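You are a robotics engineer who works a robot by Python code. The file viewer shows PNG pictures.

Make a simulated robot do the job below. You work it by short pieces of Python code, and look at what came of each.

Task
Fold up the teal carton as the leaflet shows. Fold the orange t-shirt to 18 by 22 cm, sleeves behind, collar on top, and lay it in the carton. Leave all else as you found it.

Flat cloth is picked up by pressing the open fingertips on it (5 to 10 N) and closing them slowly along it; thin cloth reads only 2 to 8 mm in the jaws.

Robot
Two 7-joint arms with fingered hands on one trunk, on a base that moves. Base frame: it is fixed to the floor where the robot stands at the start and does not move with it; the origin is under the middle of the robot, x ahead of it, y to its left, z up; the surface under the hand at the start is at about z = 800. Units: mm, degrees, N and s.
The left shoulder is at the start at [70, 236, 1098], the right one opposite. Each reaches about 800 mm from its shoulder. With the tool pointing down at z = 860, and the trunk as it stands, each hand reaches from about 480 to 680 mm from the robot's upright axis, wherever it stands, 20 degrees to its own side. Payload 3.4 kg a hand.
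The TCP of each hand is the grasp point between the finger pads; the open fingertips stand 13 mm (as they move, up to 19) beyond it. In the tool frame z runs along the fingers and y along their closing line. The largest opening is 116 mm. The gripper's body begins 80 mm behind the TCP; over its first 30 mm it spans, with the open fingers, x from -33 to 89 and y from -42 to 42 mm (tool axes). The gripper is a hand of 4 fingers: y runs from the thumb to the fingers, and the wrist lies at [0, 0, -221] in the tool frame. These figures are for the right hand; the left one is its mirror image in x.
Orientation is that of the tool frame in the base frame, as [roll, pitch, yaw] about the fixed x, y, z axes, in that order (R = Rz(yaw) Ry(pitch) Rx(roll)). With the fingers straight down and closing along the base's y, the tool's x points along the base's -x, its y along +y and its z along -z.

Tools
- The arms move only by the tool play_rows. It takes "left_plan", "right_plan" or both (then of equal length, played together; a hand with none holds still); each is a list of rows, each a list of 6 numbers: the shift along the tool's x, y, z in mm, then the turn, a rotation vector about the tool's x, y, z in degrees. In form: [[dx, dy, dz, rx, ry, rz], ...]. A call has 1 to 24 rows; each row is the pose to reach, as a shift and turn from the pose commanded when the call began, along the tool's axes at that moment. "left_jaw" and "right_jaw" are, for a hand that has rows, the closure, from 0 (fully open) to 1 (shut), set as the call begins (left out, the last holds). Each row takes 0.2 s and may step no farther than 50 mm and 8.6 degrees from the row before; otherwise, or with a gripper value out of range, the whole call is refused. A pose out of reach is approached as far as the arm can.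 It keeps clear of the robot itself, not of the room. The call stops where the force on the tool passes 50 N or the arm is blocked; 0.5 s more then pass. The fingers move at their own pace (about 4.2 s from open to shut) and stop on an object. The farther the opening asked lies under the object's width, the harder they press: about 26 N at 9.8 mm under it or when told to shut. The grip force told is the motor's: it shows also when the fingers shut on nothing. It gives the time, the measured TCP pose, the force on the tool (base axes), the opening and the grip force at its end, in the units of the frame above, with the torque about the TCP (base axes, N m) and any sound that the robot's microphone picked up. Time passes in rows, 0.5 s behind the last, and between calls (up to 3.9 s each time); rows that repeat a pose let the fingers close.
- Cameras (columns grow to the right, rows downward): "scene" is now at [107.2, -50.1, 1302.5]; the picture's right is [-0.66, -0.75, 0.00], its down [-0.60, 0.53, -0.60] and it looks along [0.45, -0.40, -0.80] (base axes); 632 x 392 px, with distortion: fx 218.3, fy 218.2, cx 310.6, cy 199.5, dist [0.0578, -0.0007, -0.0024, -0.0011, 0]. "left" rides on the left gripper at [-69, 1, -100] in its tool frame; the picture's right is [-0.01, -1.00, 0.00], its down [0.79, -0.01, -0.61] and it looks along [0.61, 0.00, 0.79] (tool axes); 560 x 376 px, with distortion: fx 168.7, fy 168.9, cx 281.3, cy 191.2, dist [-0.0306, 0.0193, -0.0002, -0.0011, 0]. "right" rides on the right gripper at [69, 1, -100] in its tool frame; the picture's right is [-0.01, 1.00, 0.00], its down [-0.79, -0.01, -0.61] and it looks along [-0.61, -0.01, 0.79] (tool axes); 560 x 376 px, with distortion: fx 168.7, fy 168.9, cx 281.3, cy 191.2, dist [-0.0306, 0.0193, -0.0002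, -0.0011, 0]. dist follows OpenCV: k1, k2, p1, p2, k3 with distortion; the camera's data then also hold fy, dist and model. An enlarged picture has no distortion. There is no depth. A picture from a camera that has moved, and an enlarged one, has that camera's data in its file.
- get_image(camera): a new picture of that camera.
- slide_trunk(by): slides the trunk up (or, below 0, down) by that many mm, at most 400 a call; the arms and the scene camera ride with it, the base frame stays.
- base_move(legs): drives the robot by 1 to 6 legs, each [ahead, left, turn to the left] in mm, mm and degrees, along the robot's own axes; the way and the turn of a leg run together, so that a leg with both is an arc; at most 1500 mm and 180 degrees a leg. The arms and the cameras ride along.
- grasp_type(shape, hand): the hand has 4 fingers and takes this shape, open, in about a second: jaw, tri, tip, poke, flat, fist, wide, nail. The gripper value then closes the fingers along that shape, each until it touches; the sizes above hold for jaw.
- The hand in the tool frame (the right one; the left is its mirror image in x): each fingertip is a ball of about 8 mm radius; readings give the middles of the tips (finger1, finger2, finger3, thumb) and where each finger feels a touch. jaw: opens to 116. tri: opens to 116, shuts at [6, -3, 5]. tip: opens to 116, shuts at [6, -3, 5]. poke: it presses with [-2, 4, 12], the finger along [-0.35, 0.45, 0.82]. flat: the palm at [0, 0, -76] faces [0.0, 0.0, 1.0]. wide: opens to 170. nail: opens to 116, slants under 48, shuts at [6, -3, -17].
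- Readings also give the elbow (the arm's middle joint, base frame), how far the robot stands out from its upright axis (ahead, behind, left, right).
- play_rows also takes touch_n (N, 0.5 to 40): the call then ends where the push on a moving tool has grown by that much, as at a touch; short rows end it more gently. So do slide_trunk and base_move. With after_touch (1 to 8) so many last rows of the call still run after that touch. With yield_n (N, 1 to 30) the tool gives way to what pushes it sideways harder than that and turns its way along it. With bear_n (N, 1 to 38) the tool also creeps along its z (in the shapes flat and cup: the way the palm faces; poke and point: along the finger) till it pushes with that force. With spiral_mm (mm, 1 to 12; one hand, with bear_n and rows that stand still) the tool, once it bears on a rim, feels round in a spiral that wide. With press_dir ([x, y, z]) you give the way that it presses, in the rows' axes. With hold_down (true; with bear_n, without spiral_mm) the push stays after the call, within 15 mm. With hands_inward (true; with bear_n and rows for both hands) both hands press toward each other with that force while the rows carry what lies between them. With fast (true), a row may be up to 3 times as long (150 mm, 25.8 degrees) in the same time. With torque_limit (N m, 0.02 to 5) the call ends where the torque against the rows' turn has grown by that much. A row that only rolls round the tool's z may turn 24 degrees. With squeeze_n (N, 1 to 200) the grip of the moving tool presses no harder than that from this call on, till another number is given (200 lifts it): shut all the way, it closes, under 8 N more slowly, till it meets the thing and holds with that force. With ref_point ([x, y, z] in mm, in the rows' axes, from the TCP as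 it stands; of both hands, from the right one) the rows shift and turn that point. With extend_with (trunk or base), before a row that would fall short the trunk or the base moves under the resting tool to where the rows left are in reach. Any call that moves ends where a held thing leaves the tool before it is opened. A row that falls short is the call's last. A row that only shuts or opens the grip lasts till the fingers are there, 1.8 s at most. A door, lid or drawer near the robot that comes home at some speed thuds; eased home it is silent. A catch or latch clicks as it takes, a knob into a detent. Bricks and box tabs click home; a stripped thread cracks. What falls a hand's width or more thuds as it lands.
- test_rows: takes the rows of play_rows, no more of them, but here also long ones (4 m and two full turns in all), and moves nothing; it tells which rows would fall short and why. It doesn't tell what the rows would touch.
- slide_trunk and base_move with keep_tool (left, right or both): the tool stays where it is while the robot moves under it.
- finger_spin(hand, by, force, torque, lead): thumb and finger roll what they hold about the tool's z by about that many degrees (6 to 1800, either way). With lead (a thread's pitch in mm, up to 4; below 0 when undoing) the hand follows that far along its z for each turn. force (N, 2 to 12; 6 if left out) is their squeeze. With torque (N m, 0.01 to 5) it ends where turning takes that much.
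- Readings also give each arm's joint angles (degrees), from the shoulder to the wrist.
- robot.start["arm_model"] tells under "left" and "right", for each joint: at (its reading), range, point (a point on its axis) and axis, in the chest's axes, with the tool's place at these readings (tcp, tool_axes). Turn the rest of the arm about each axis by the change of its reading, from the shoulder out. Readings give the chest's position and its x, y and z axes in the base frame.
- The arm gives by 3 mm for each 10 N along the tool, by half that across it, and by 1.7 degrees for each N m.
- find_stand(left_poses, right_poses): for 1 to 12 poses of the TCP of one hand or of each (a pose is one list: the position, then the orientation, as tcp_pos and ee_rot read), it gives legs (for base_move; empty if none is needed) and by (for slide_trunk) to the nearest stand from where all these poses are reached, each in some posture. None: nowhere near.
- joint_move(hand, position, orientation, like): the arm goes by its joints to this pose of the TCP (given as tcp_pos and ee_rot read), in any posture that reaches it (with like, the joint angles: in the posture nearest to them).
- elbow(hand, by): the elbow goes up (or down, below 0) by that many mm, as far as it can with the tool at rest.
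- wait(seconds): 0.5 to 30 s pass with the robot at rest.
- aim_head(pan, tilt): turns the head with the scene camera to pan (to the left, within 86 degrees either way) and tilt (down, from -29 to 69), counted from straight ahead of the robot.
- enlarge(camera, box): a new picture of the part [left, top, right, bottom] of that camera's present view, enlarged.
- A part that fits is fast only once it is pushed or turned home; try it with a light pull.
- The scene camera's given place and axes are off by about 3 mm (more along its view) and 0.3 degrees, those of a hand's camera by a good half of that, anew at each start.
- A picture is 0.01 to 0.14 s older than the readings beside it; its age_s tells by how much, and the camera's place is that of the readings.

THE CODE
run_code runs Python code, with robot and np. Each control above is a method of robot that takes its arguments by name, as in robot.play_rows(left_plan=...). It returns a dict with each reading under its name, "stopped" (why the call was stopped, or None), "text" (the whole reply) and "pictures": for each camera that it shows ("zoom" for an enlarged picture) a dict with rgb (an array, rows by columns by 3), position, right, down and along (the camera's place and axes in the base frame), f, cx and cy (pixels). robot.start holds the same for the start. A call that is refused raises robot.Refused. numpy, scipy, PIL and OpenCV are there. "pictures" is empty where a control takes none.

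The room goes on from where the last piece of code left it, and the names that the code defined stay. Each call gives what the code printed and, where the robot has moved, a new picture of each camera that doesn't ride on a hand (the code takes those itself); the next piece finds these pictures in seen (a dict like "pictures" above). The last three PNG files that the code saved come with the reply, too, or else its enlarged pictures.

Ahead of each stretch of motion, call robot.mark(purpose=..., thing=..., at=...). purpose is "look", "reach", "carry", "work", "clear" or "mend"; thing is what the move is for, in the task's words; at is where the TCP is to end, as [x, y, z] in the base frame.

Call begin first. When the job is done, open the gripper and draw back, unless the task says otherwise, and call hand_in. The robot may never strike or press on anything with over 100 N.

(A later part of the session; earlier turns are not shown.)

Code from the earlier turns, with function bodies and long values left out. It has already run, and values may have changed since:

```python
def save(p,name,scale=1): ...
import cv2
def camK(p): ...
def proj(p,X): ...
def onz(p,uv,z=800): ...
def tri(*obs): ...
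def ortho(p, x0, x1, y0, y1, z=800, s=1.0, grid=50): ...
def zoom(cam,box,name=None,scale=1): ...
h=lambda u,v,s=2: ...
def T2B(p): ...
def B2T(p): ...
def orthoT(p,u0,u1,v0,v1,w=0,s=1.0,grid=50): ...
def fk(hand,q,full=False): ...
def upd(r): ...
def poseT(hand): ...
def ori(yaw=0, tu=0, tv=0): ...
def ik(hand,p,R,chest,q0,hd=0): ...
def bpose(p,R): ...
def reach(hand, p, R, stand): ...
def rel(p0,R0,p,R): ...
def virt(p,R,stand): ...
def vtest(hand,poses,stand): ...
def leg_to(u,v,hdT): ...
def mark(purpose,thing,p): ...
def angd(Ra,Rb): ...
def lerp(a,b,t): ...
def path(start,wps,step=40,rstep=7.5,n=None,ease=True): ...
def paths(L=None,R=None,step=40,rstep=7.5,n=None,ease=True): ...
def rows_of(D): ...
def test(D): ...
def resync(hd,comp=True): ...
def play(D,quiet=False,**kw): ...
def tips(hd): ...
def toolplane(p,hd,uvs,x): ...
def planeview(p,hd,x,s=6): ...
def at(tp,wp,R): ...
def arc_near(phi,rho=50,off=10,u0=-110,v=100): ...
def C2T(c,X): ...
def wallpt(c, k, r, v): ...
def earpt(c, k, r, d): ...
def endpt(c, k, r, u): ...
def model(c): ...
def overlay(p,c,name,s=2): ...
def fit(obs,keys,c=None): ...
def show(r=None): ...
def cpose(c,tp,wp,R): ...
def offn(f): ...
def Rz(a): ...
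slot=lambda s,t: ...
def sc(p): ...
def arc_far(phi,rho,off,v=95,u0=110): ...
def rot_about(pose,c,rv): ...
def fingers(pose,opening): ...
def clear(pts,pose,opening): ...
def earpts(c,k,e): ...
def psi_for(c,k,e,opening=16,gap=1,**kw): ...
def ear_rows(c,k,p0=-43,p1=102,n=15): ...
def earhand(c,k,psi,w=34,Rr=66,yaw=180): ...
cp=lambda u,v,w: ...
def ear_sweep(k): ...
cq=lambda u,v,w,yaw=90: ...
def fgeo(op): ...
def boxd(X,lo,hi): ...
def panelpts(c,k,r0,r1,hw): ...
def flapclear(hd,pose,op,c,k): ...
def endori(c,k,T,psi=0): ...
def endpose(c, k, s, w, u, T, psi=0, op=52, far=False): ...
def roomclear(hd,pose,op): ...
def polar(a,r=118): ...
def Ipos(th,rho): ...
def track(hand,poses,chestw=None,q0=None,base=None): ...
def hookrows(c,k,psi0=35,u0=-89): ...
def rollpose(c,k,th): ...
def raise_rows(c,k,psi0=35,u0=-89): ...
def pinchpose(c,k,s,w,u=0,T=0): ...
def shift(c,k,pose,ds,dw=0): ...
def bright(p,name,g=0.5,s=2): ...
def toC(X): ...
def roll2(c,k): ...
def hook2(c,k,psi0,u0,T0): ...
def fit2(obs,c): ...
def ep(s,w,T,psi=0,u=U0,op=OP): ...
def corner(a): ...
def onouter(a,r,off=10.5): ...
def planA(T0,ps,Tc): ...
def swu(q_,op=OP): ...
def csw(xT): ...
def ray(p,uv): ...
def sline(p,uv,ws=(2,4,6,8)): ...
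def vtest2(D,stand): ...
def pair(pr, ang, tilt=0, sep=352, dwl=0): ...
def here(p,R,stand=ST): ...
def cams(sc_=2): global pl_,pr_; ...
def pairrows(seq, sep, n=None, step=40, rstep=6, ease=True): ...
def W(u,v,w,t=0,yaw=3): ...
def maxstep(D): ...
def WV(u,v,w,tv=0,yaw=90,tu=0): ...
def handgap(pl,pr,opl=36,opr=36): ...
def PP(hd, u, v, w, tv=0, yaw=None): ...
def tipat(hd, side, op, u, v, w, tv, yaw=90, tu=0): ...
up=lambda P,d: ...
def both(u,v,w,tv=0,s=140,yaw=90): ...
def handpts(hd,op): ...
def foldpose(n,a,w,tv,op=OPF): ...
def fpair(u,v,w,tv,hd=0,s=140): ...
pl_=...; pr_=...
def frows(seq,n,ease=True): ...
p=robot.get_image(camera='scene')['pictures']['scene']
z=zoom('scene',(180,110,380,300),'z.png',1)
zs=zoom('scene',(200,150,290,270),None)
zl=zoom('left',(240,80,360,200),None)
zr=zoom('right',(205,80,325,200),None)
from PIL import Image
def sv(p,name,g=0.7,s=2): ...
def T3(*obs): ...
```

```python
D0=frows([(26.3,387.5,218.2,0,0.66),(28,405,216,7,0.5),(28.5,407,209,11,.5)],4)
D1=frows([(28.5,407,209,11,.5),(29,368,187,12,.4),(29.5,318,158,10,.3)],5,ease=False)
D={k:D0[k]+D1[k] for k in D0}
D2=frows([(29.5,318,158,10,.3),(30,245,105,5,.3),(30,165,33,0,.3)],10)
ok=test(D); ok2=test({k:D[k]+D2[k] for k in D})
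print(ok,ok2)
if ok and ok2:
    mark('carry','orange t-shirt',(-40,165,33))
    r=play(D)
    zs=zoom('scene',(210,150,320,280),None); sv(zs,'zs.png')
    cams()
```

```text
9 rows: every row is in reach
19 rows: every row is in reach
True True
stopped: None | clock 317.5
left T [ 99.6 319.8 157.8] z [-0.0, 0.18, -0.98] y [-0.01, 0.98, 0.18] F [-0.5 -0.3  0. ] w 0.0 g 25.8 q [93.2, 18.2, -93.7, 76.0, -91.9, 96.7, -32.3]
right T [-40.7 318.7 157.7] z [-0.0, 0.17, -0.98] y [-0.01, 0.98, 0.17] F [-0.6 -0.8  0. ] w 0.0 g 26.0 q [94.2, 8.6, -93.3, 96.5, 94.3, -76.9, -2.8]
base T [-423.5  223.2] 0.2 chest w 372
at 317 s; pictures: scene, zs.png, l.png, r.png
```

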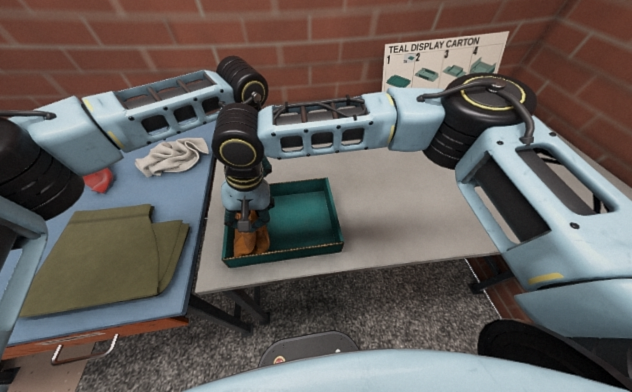

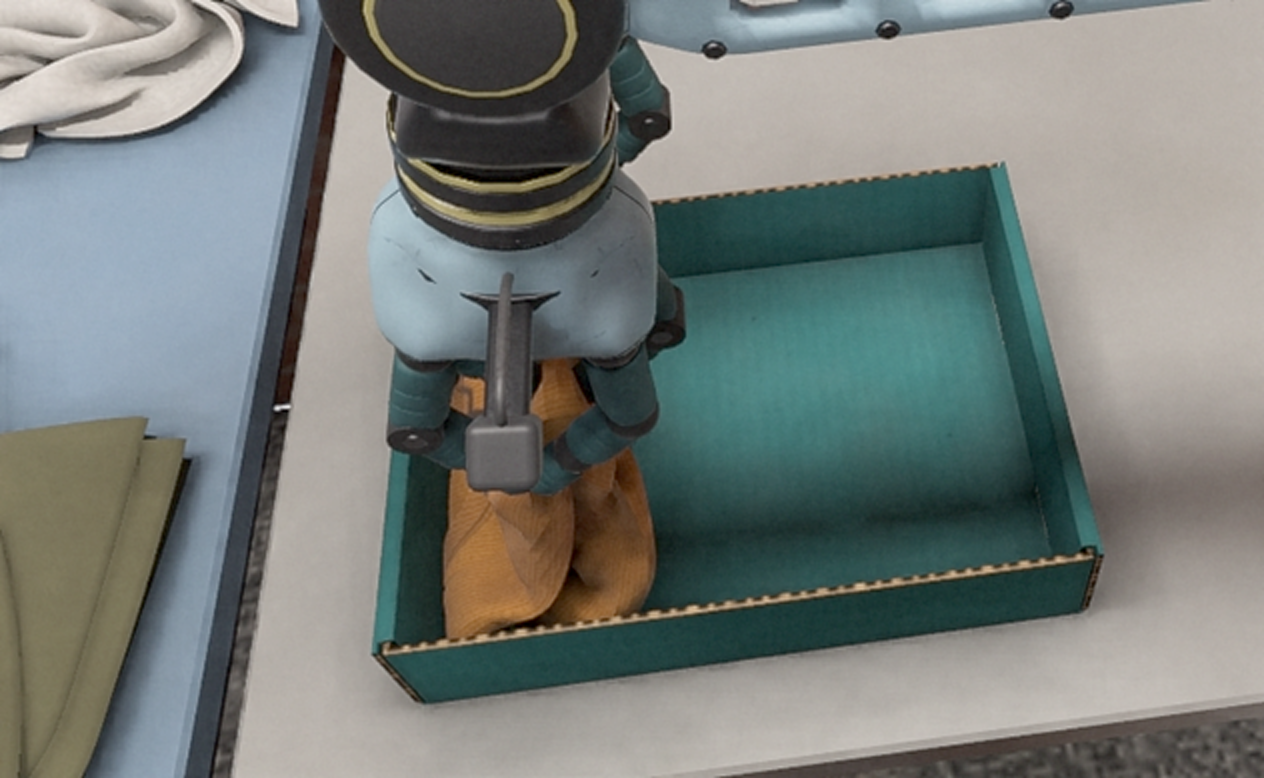

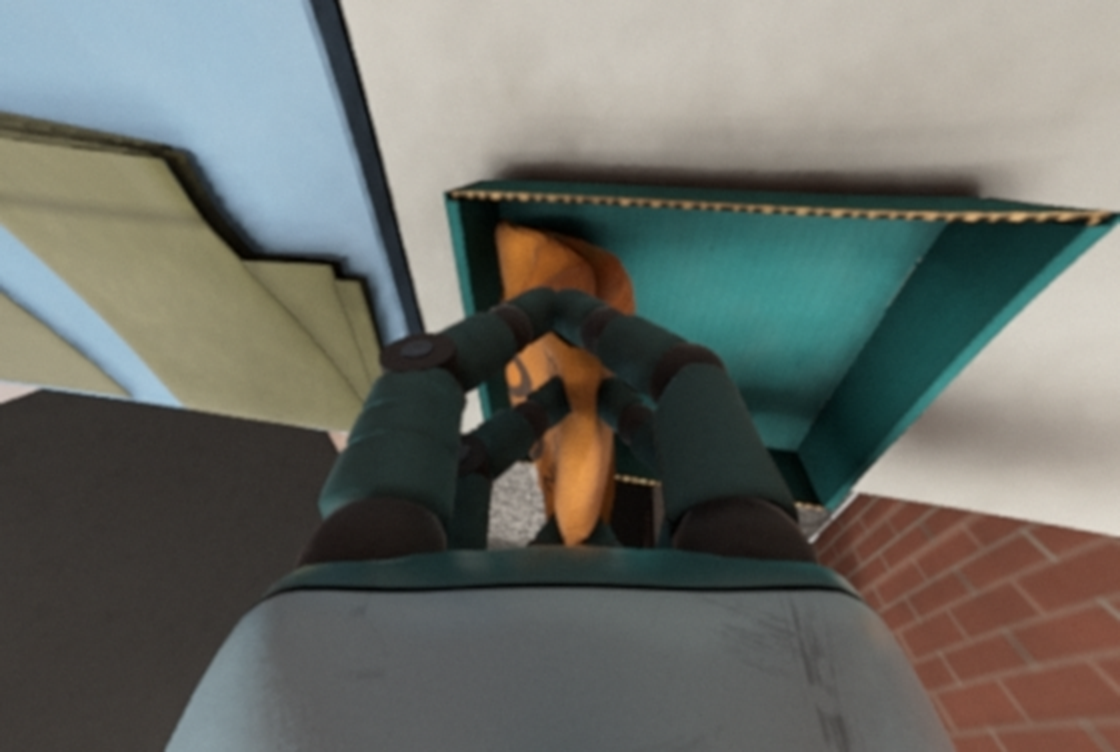

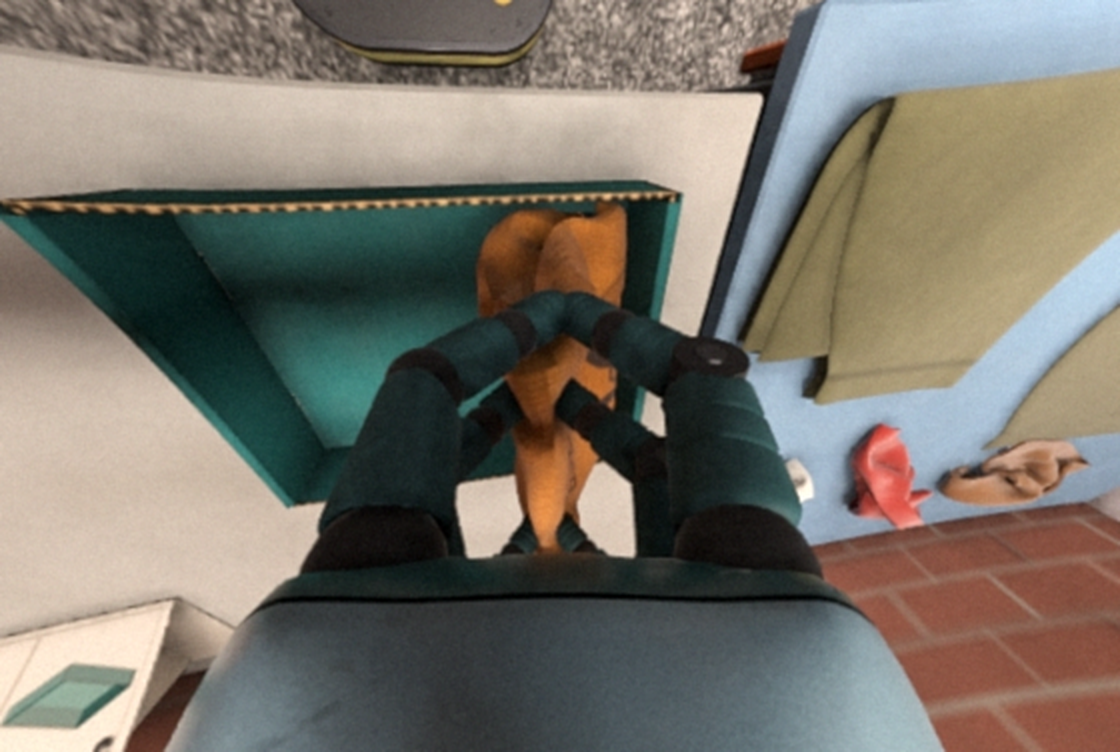

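```python
zl=zoom('left',(235,95,335,185),None); zr=zoom('right',(225,85,335,185),None)
sv(zl,'zl.png'); sv(zr,'zr.png')
def W(p,xy,w): 
    z=T2B(np.array([0,0,w]))[2]; return B2T(onz(p,np.array([[xy[0]/2,xy[1]/2]]),z)[0]).round(0)
print(W(pl_,(498,224),8),W(pr_,(625,207),8),W(pr_,(530,210),8),W(pl_,(570,236),5))
```

```text
[111. 395.   8.] [-64. 391.   8.] [-64. 325.   8.] [105. 342.   5.]
at 317 s; pictures: zl.png, zr.png
```

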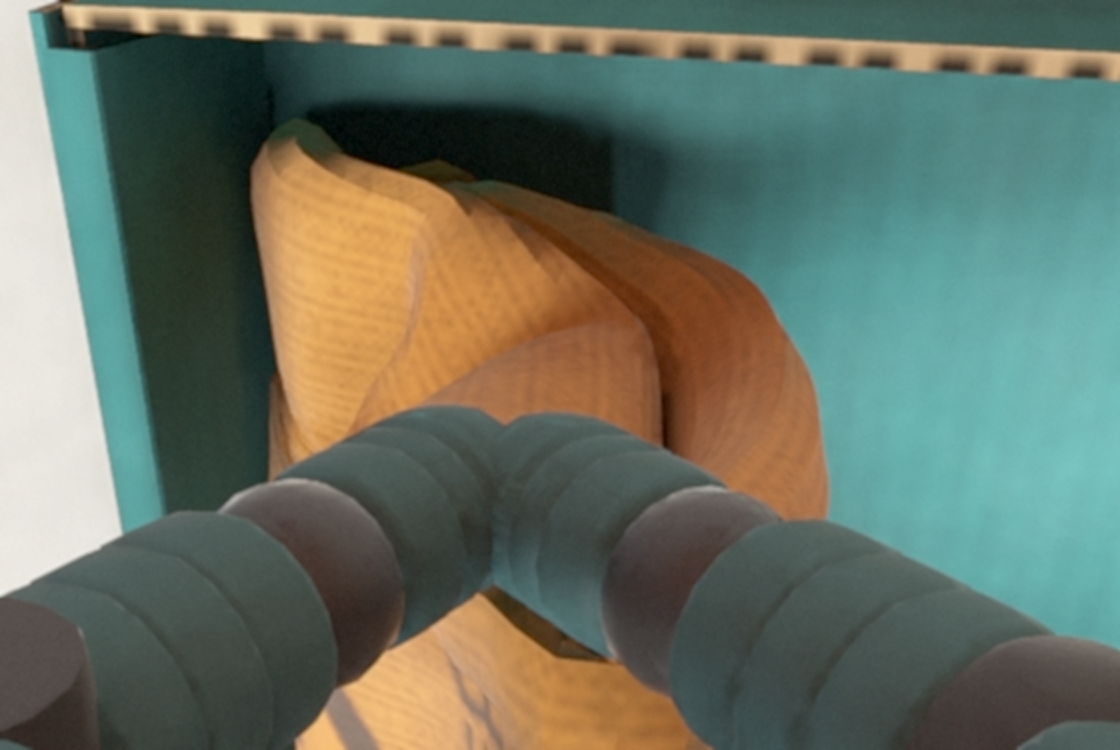

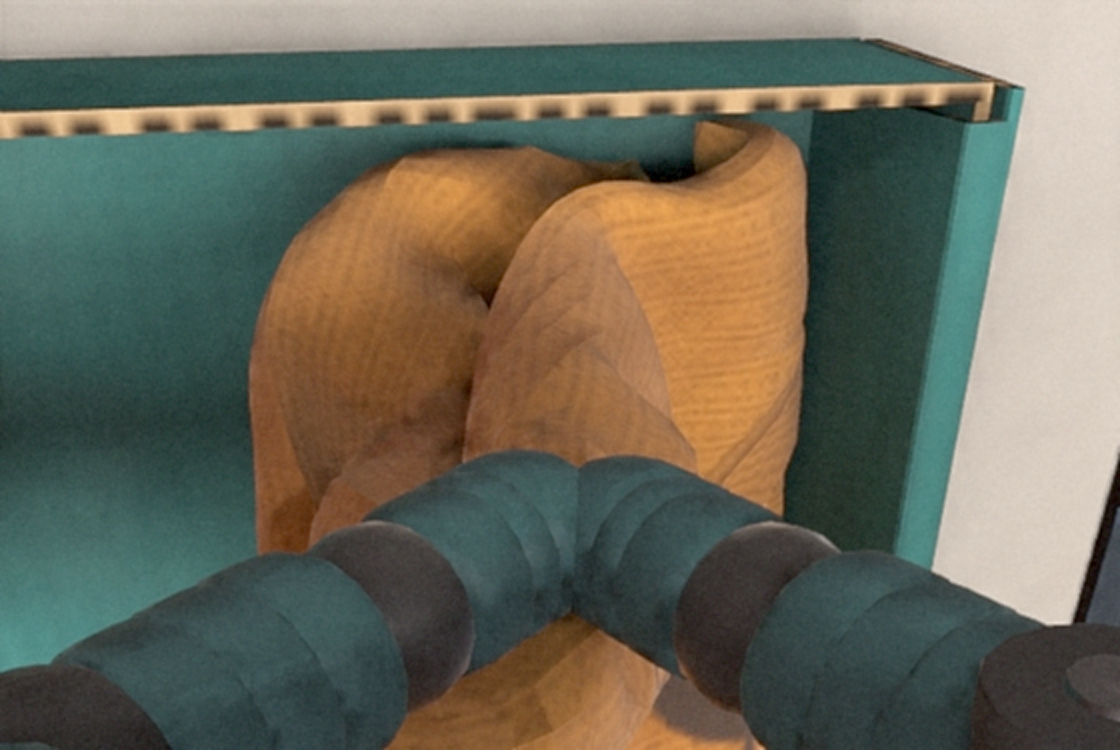

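```python
for xy in [(697,122),(700,165),(745,122),(790,135),(806,200),(690,180),(590,190),(640,165),(530,148),(400,160),(290,240)]:
    print(xy,[tuple(W(zr,xy,w)[:2].astype(int)) for w in (3,15,30,45,60)])
print()
for xy in [(335,150),(300,120),(255,160),(420,205),(435,162),(645,325),(750,280)]:
    print(xy,[tuple(W(zl,xy,w)[:2].astype(int)) for w in (3,15,30,45,60)])
print('apex',T3((zs,(446,600)),(zr,(806,250))),T3((zs,(449,636)),(zr,(795,145))))
print('bend',T3((zs,(560,595)),(zr,(560,205))))
zs2=zoom('scene',(225,225,275,265),None); sv(zs2,'zs.png')
zr2=zoom('right',(280,95,325,125),None); sv(zr2,'zr.png',0.6)
zl2=zoom('left',(240,105,300,145),None); sv(zl2,'zl.png',0.6)
```

```text
(697, 122) [(np.int64(-67), np.int64(372)), (np.int64(-69), np.int64(369)), (np.int64(-72), np.int64(365)), (np.int64(-74), np.int64(361)), (np.int64(-76), np.int64(356))]
(700, 165) [(np.int64(-60), np.int64(373)), (np.int64(-62), np.int64(370)), (np.int64(-65), np.int64(366)), (np.int64(-68), np.int64(361)), (np.int64(-71), np.int64(357))]
(745, 122) [(np.int64(-67), np.int64(381)), (np.int64(-69), np.int64(378)), (np.int64(-71), np.int64(373)), (np.int64(-74), np.int64(368)), (np.int64(-76), np.int64(364))]
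(790, 135) [(np.int64(-65), np.int64(390)), (np.int64(-67), np.int64(386)), (np.int64(-69), np.int64(381)), (np.int64(-72), np.int64(376)), (np.int64(-74), np.int64(371))]
(806, 200) [(np.int64(-53), np.int64(395)), (np.int64(-56), np.int64(391)), (np.int64(-59), np.int64(385)), (np.int64(-62), np.int64(380)), (np.int64(-65), np.int64(374))]
(690, 180) [(np.int64(-57), np.int64(371)), (np.int64(-60), np.int64(368)), (np.int64(-63), np.int64(364)), (np.int64(-66), np.int64(360)), (np.int64(-69), np.int64(356))]
(590, 190) [(np.int64(-56), np.int64(352)), (np.int64(-59), np.int64(350)), (np.int64(-62), np.int64(347)), (np.int64(-65), np.int64(344)), (np.int64(-68), np.int64(341))]
(640, 165) [(np.int64(-60), np.int64(361)), (np.int64(-63), np.int64(359)), (np.int64(-65), np.int64(355)), (np.int64(-68), np.int64(352)), (np.int64(-71), np.int64(348))]
(530, 148) [(np.int64(-64), np.int64(340)), (np.int64(-66), np.int64(339)), (np.int64(-69), np.int64(336)), (np.int64(-71), np.int64(334)), (np.int64(-74), np.int64(332))]
(400, 160) [(np.int64(-63), np.int64(316)), (np.int64(-65), np.int64(316)), (np.int64(-67), np.int64(315)), (np.int64(-70), np.int64(314)), (np.int64(-73), np.int64(313))]
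(290, 240) [(np.int64(-50), np.int64(295)), (np.int64(-52), np.int64(295)), (np.int64(-56), np.int64(296)), (np.int64(-59), np.int64(296)), (np.int64(-63), np.int64(297))]

(335, 150) [(np.int64(110), np.int64(383)), (np.int64(113), np.int64(379)), (np.int64(116), np.int64(374)), (np.int64(119), np.int64(370)), (np.int64(123), np.int64(365))]
(300, 120) [(np.int64(114), np.int64(389)), (np.int64(117), np.int64(385)), (np.int64(120), np.int64(380)), (np.int64(123), np.int64(375)), (np.int64(126), np.int64(370))]
(255, 160) [(np.int64(107), np.int64(398)), (np.int64(110), np.int64(393)), (np.int64(114), np.int64(388)), (np.int64(117), np.int64(382)), (np.int64(121), np.int64(377))]
(420, 205) [(np.int64(102), np.int64(368)), (np.int64(105), np.int64(365)), (np.int64(109), np.int64(361)), (np.int64(113), np.int64(357)), (np.int64(117), np.int64(353))]
(435, 162) [(np.int64(109), np.int64(365)), (np.int64(112), np.int64(362)), (np.int64(115), np.int64(358)), (np.int64(119), np.int64(355)), (np.int64(122), np.int64(351))]
(645, 325) [(np.int64(83), np.int64(326)), (np.int64(87), np.int64(325)), (np.int64(92), np.int64(324)), (np.int64(98), np.int64(322)), (np.int64(103), np.int64(321))]
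(750, 280) [(np.int64(93), np.int64(308)), (np.int64(96), np.int64(308)), (np.int64(101), np.int64(308)), (np.int64(105), np.int64(307)), (np.int64(110), np.int64(307))]
apex (array([-57., 376.,  53.]), [1.4, 1.4]) (array([-71., 375.,  47.]), [0.8, 0.8])
bend (array([-65., 331.,  59.]), [5.0, 5.0])
at 317 s; pictures: zs.png, zr.png, zl.png
```

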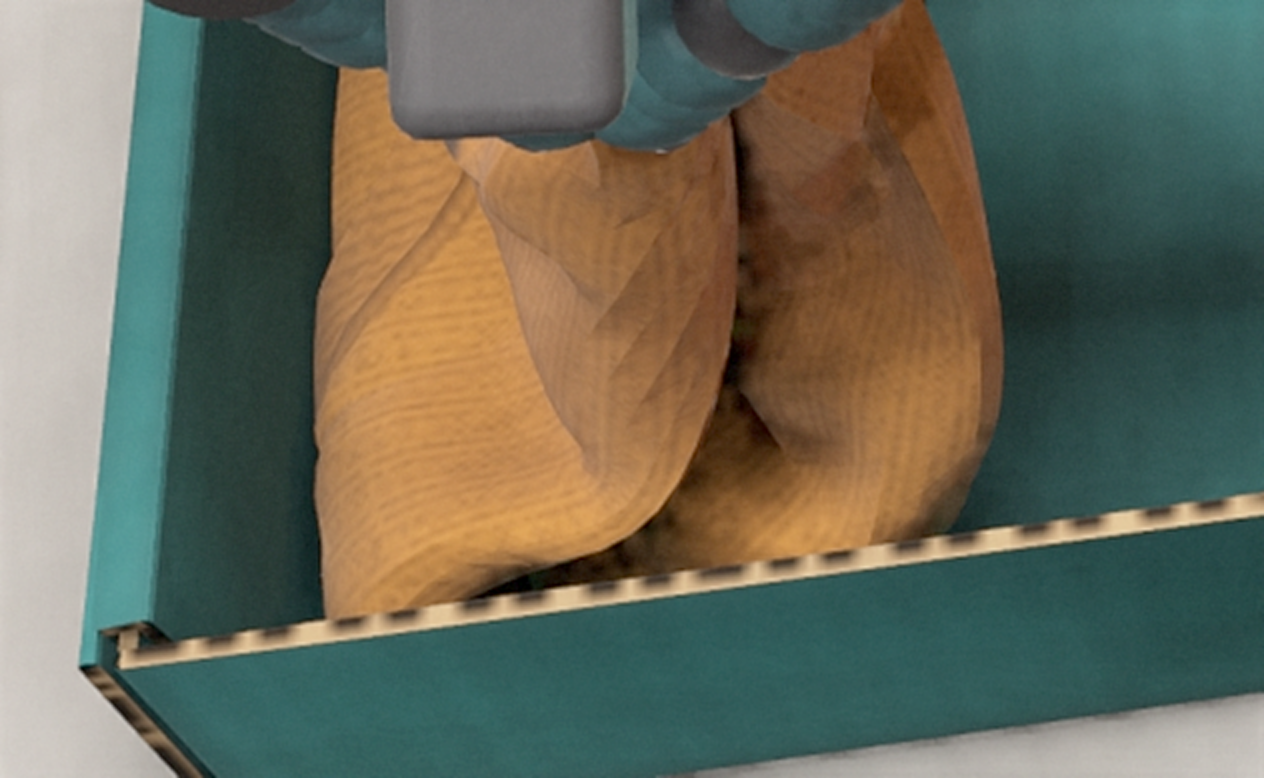

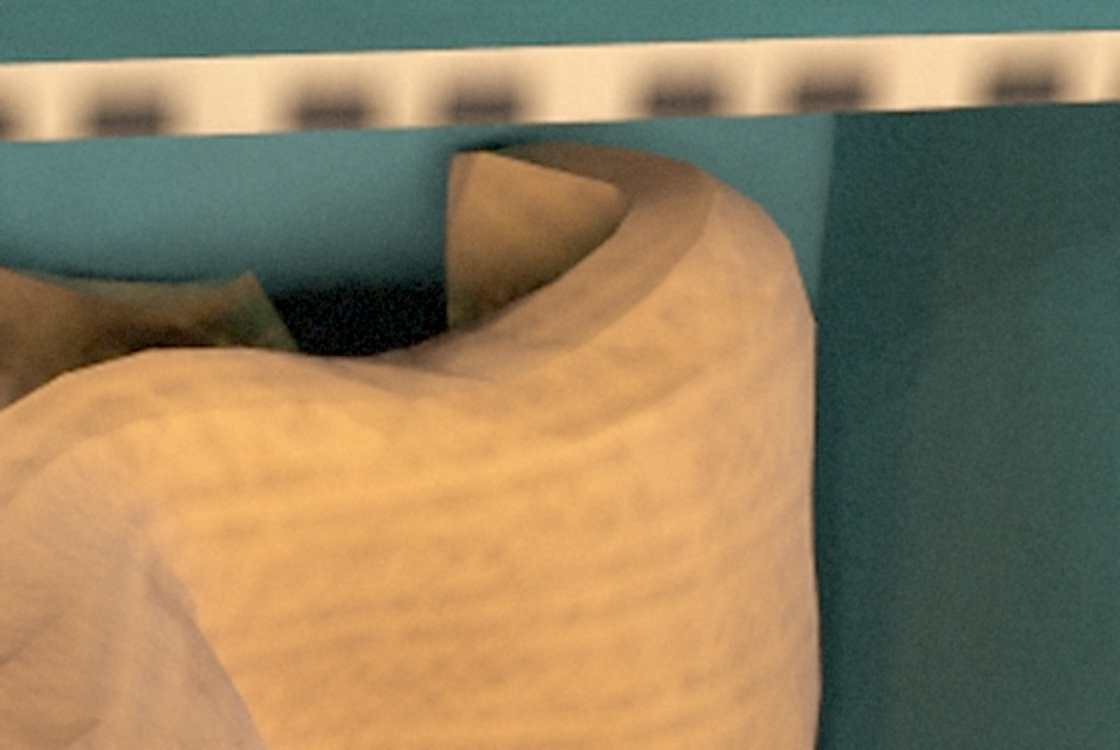

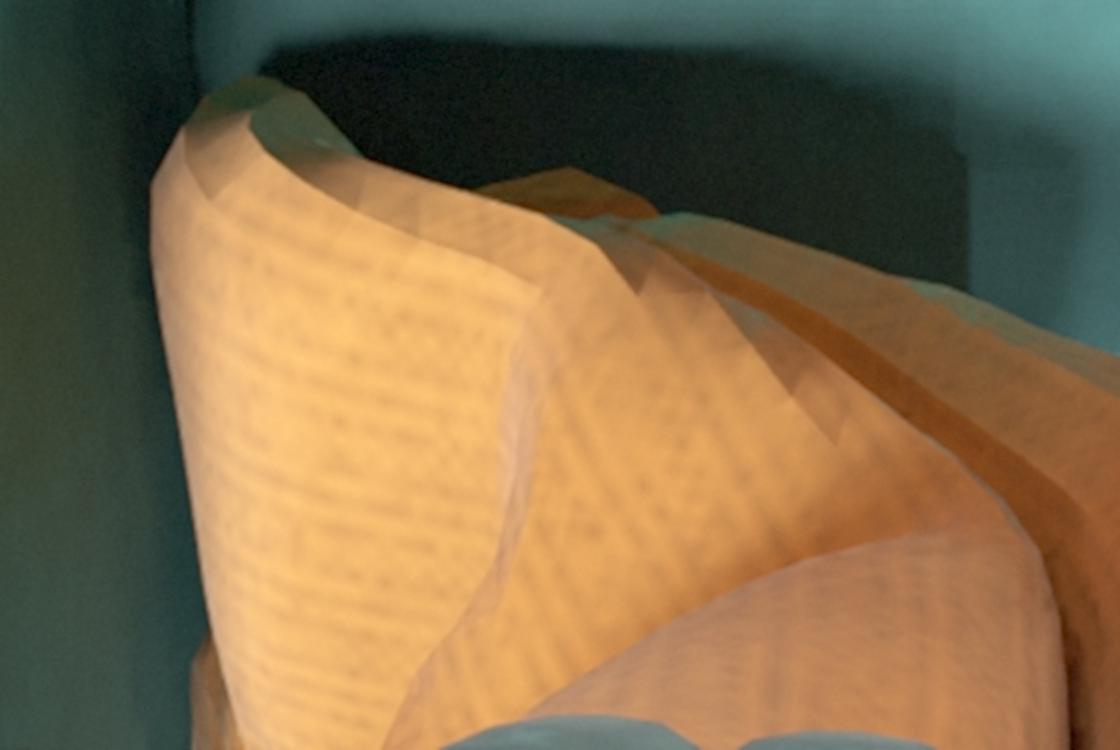

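```python
D=frows([(29.5,318,158,10,.3),(30,280,149,9,.3),(30,252,132,8,.3)],4)
if test(D):
    mark('carry','orange t-shirt',(-40,165,33))
    r=play(D)
    zs=zoom('scene',(210,160,320,280),None); sv(zs,'zs.png')
    zl=zoom('left',(200,90,335,205),None); zr=zoom('right',(225,85,360,200),None)
    sv(zl,'zl.png'); sv(zr,'zr.png')
```

```text
4 rows: every row is in reach
stopped: None | clock 318.9
left T [ 99.5 253.8 132.3] z [-0.0, 0.14, -0.99] y [-0.01, 0.99, 0.14] F [-1.1  0.4 -0.3] w 0.0 g 26.2 q [90.0, 7.1, -93.8, 66.3, -92.6, 93.4, -30.6]
right T [-39.8 252.2 131.7] z [-0.01, 0.14, -0.99] y [-0.01, 0.99, 0.14] F [-0.2 -0.6  0.3] w 0.0 g 26.2 q [92.2, 20.6, -95.7, 106.6, 91.4, -76.5, -4.6]
base T [-423.6  223.3] 0.2 chest w 372
at 319 s; pictures: scene, zs.png, zl.png, zr.png
```

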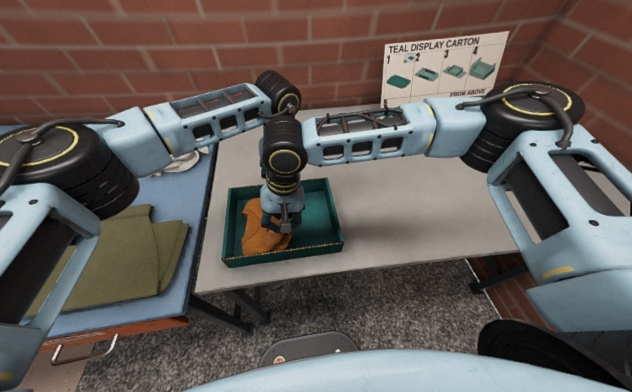

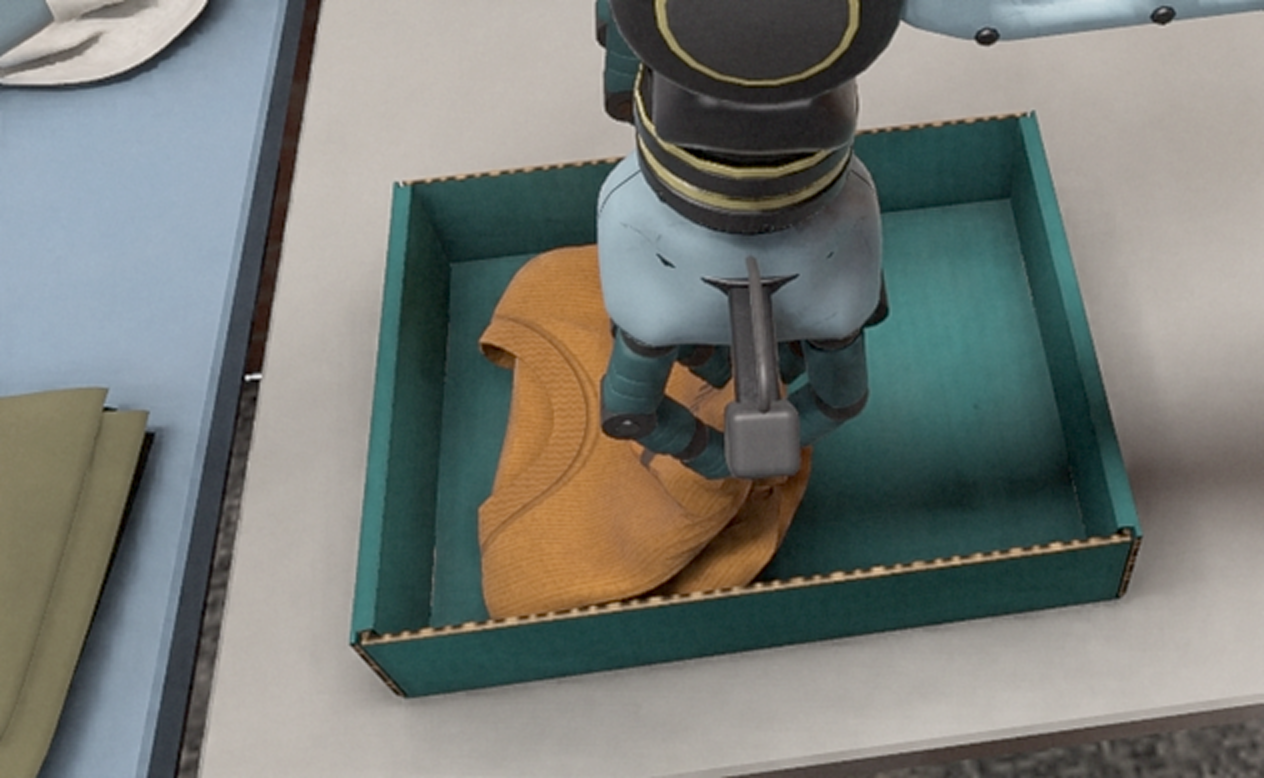

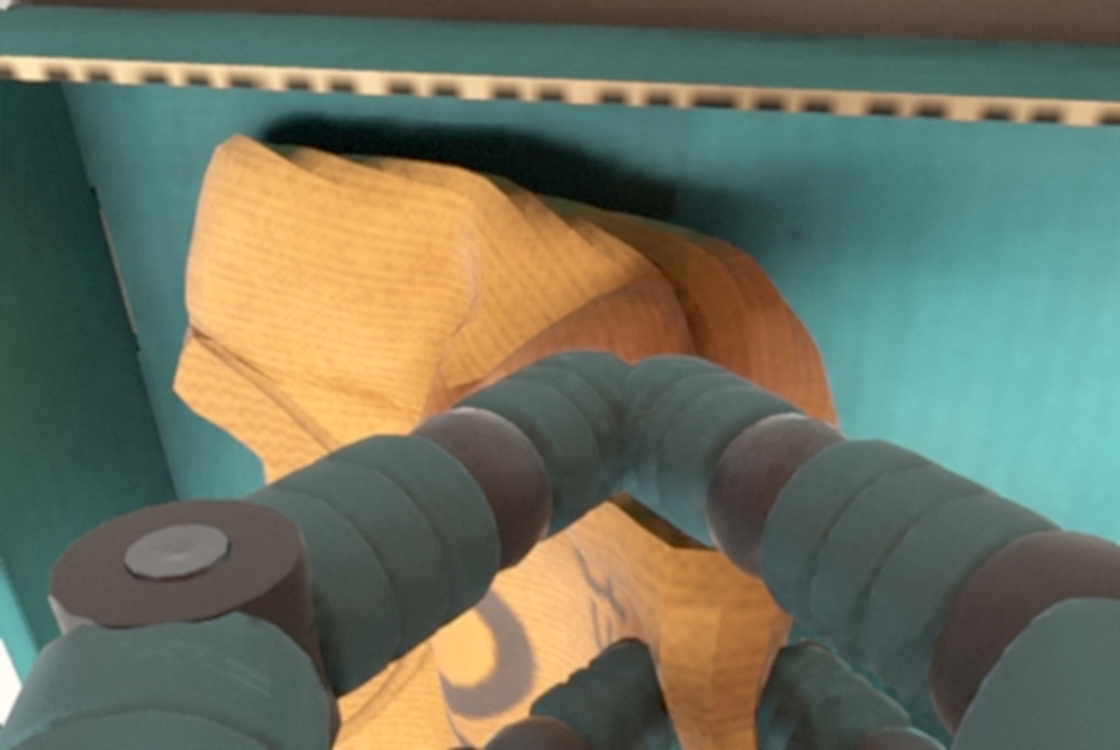

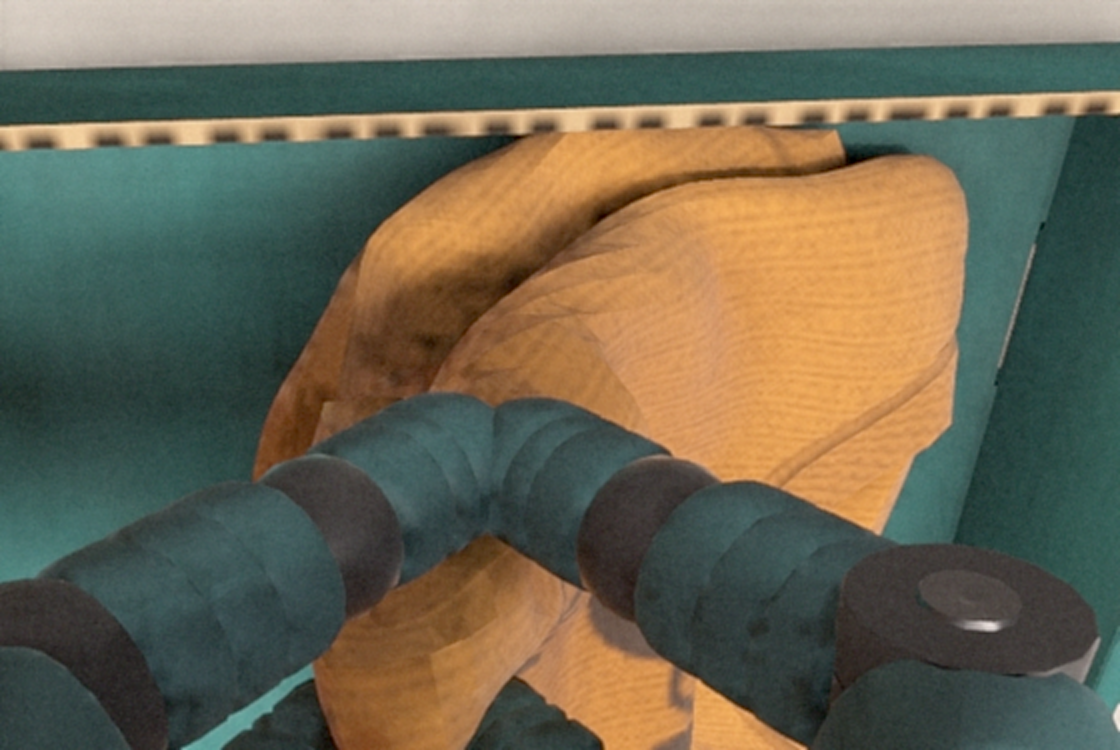

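```python
def Wl(p,xy,ws=(3,15,30,45)): return [tuple(int(a) for a in W(p,xy,w)[:2]) for w in ws]
print('far collar tip',T3((zs,(480,343)),(zl,(175,388))),'rib',T3((zs,(494,317)),(zl,(190,328))))
print('near collar tip',T3((zs,(479,508)),(zr,(950,425))),'rib',T3((zs,(483,543)),(zr,(953,345))))
print('far shoulder',T3((zs,(545,255)),(zl,(235,135))))
for xy in [(838,132),(700,128),(560,130),(385,220),(910,157),(700,180),(966,215)]: print('r',xy,Wl(zr,xy))
for xy in [(235,135),(470,170),(720,240),(560,200)]: print('l',xy,Wl(zl,xy))
```

```text
far collar tip (array([ 71., 369.,  27.]), [1.5, 1.5]) rib (array([ 85., 363.,  27.]), [1.1, 1.1])
near collar tip (array([-19., 361.,  40.]), [0.7, 0.7]) rib (array([-33., 360.,  36.]), [0.3, 0.3])
far shoulder (array([121., 344.,  24.]), [3.8, 3.8])
r (838, 132) [(-66, 343), (-68, 338), (-71, 331), (-73, 324)]
r (700, 128) [(-67, 315), (-69, 311), (-72, 306), (-74, 301)]
r (560, 130) [(-67, 287), (-70, 284), (-72, 281), (-75, 278)]
r (385, 220) [(-52, 252), (-55, 251), (-59, 251), (-62, 250)]
r (910, 157) [(-61, 360), (-63, 354), (-66, 346), (-69, 338)]
r (700, 180) [(-58, 316), (-60, 312), (-63, 307), (-67, 302)]
r (966, 215) [(-49, 376), (-52, 368), (-56, 359), (-60, 351)]
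l (235, 135) [(117, 359), (119, 352), (123, 345), (126, 337)]
l (470, 170) [(112, 309), (115, 306), (119, 301), (123, 297)]
l (720, 240) [(102, 258), (105, 257), (109, 256), (114, 255)]
l (560, 200) [(108, 291), (111, 288), (115, 285), (119, 282)]
at 319 s; pictures: none, as the robot has not moved
```

```python
D=frows([(30,252,132,8,.3),(30.3,205,95,4,.3),(30.3,174,55,1,.3),(30.3,162,32,0,.3)],8)
if test(D):
    mark('carry','orange t-shirt',(-40,162,32))
    r=play(D)
    zs=zoom('scene',(215,165,350,280),None); sv(zs,'zs.png')
    cams()
```

```text
8 rows: every row is in reach
stopped: None | clock 321.2
  > right_touch: [-, -, [-18.8, -52.8, -33.7], -]
left T [100.1 164.   32.5] z [-0.0, 0.0, -1.0] y [-0.0, 1.0, 0.0] F [-0.4 -0.4  1.9] w 0.0 g 26.5 q [78.1, -10.0, -95.7, 43.0, -95.5, 79.0, -35.8]
right T [-39.8 162.7  32.2] z [-0.0, 0.0, -1.0] y [-0.01, 1.0, 0.0] F [0.3 1.  3.7] w 0.0 g 25.7 q [86.2, 29.6, -107.5, 110.1, 79.9, -73.0, -7.8]
base T [-423.6  223.3] 0.2 chest w 372
at 321 s; pictures: scene, zs.png, l.png, r.png
```

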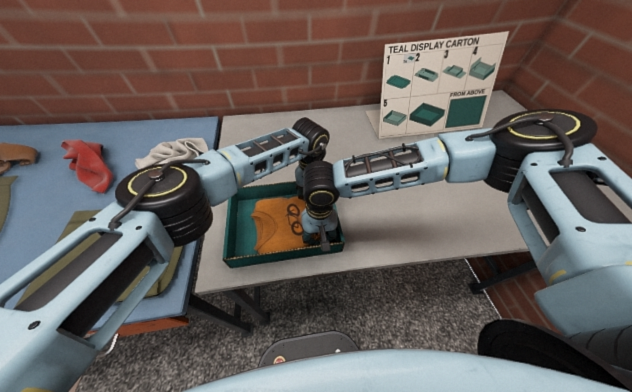

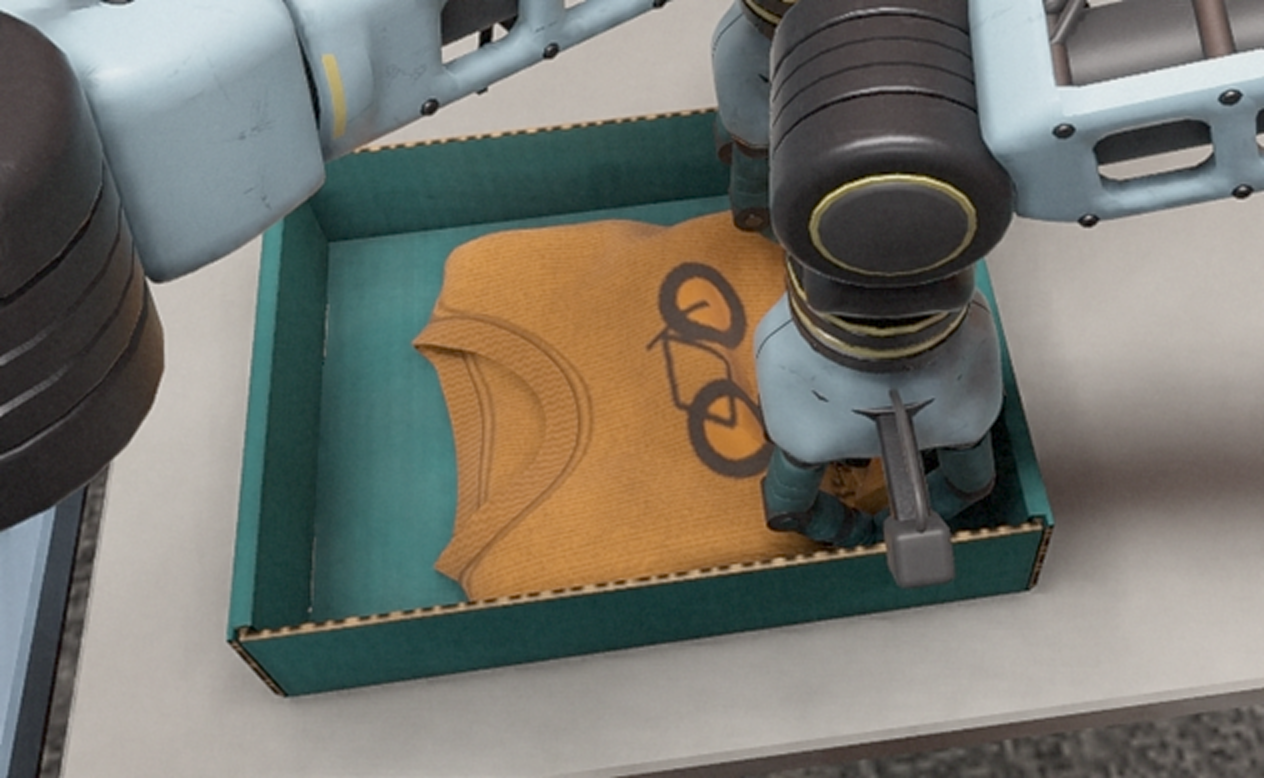

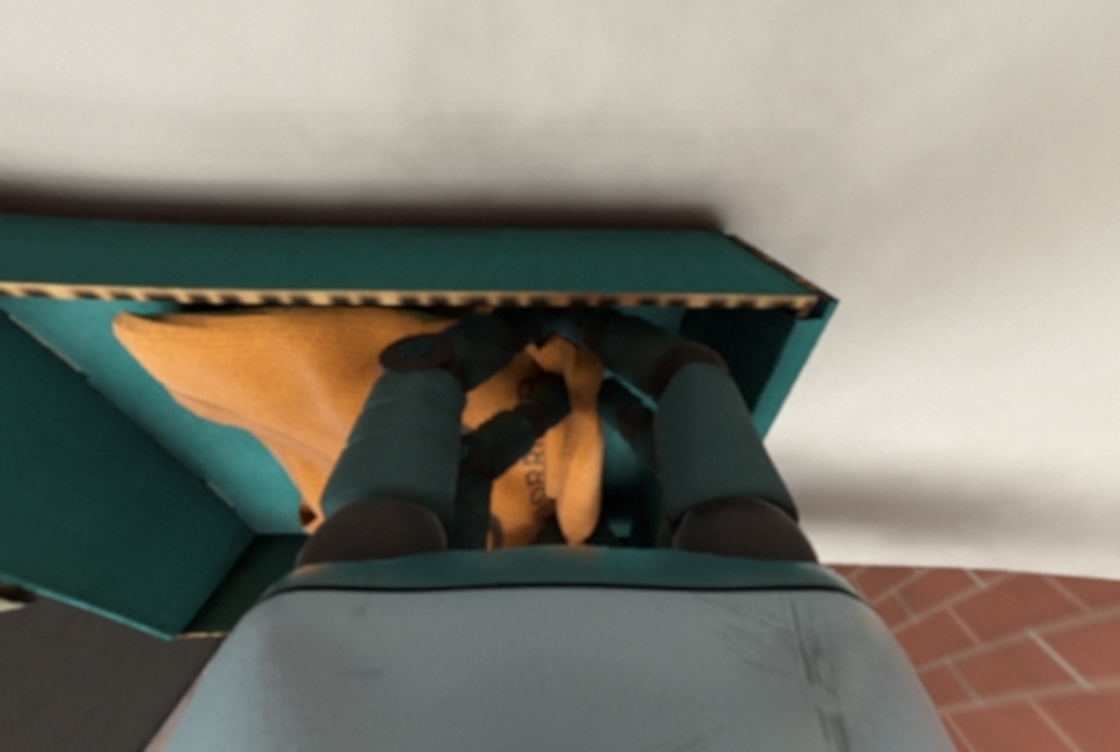

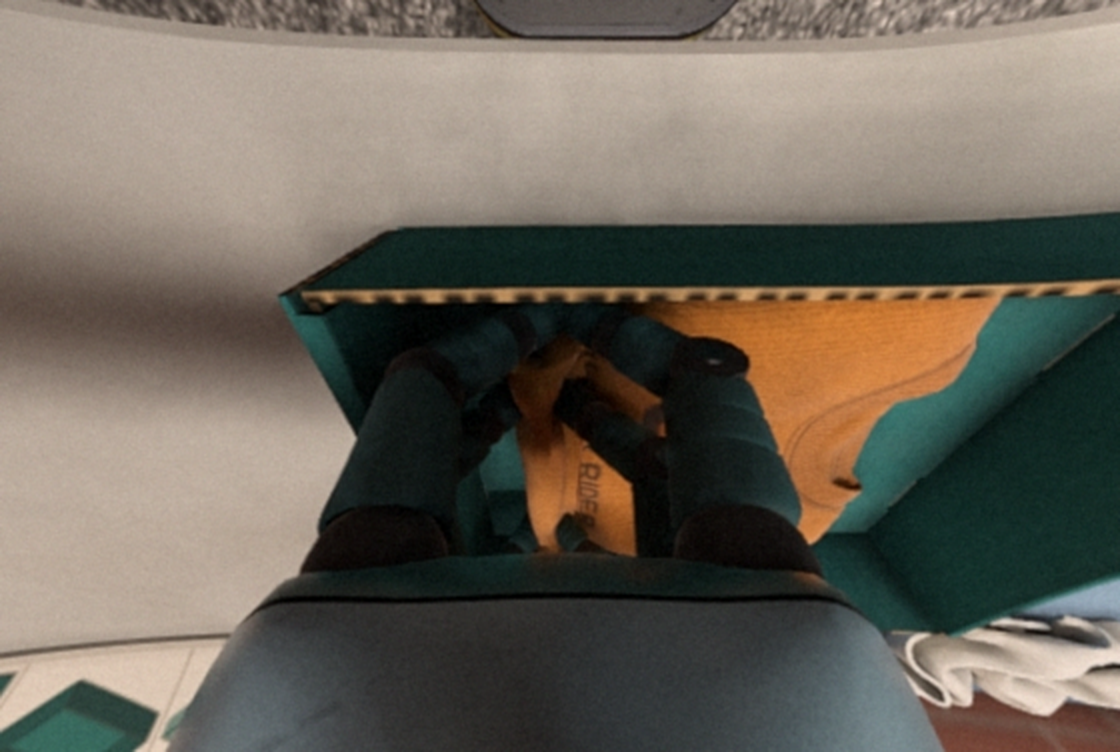

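```python
print('far collar tip',T3((zs,(413,344)),(pr_,(860,487))))
print('near collar tip',T3((zs,(434,569)),(pr_,(955,383))))
print('far shoulder',T3((zs,(452,251)),(pl_,(114,320))))
print('wheel far',T3((zs,(703,305)),(pl_,(535,385))))
for xy in [(240,630),(1040,522),(1052,522),(228,640),(265,235)]: print(xy,W(zs,xy,62))
for k in ('left','right'):
    print(k,{kk:np.round(v,1).tolist() if not isinstance(v,str) else v for kk,v in r.items() if kk.startswith(k) and ('tip' in kk or 'touch' in kk) and not isinstance(v,(list,dict))})
print([l for l in r['text'].split('\n') if 'tip' in l or 'touch' in l])
```

```text
far collar tip (array([ 67., 347.,  10.]), [0.6, 0.6])
near collar tip (array([-32., 333.,  17.]), [11.2, 11.2])
far shoulder (array([109., 328.,  21.]), [0.1, 0.1])
wheel far (array([ 71., 197.,   7.]), [20.1, 20.1])
(240, 630) [-79. 393.  62.]
(1040, 522) [-77. 101.  62.]
(1052, 522) [-78.  96.  62.]
(228, 640) [-82. 397.  62.]
(265, 235) [ 98. 398.  62.]
left {}
right {}
['left_fingertips: [[-19.3, 8.1, 6.4], [18.9, 0.0, 3.9], [18.1, -19.0, 3.8], [-18.1, -2.7, 5.7]]', 'right_fingertips: [[18.9, 5.2, 4.4], [-18.0, 0.3, 3.3], [-18.9, -19.1, 4.3], [18.4, -4.3, 3.7]]', 'right_touch: [-, -, [-18.8, -52.8, -33.7], -]']
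at 321 s; pictures: none, as the robot has not moved
```

```python
seq=[(30.3,162.5,33,0,.3),(30.3,162.5,33.5,0,.3),(30.3,162.5,34,0,.3),(30.3,162.5,35,0,.3),(30.3,162,40,0,.3),(30.3,160,52,-1,.3),(30.3,160,70,-3,.3),(30.3,163,88,-5,.3)]
P=[fpair(*y,s=139.2) for y in seq]; D={'left':[p[0] for p in P],'right':[p[1] for p in P]}
if test(D):
    mark('clear','orange t-shirt',(-40,163,88))
    r=play(D,left_jaw=1-25/116,right_jaw=1-25/116)
    zs=zoom('scene',(215,165,350,280),None); sv(zs,'zs.png')
    cams()
```

```text
8 rows: every row is in reach
stopped: None | clock 323.6
left T [100.5 164.5  88.4] z [0.01, -0.08, -1.0] y [-0.01, 1.0, -0.08] F [-0.   0.1 -1.4] w 24.2 g 0.0 q [83.0, -2.0, -91.5, 55.9, -92.9, 80.7, -31.9]
right T [-39.8 162.9  87.9] z [0.0, -0.09, -1.0] y [-0.01, 1.0, -0.09] F [-0.4 -0.5 -0.8] w 25.5 g 0.1 q [91.9, 27.2, -103.2, 111.3, 86.4, -82.8, -6.0]
base T [-423.5  223.2] 0.2 chest w 372
at 324 s; pictures: scene, zs.png, l.png, r.png
```

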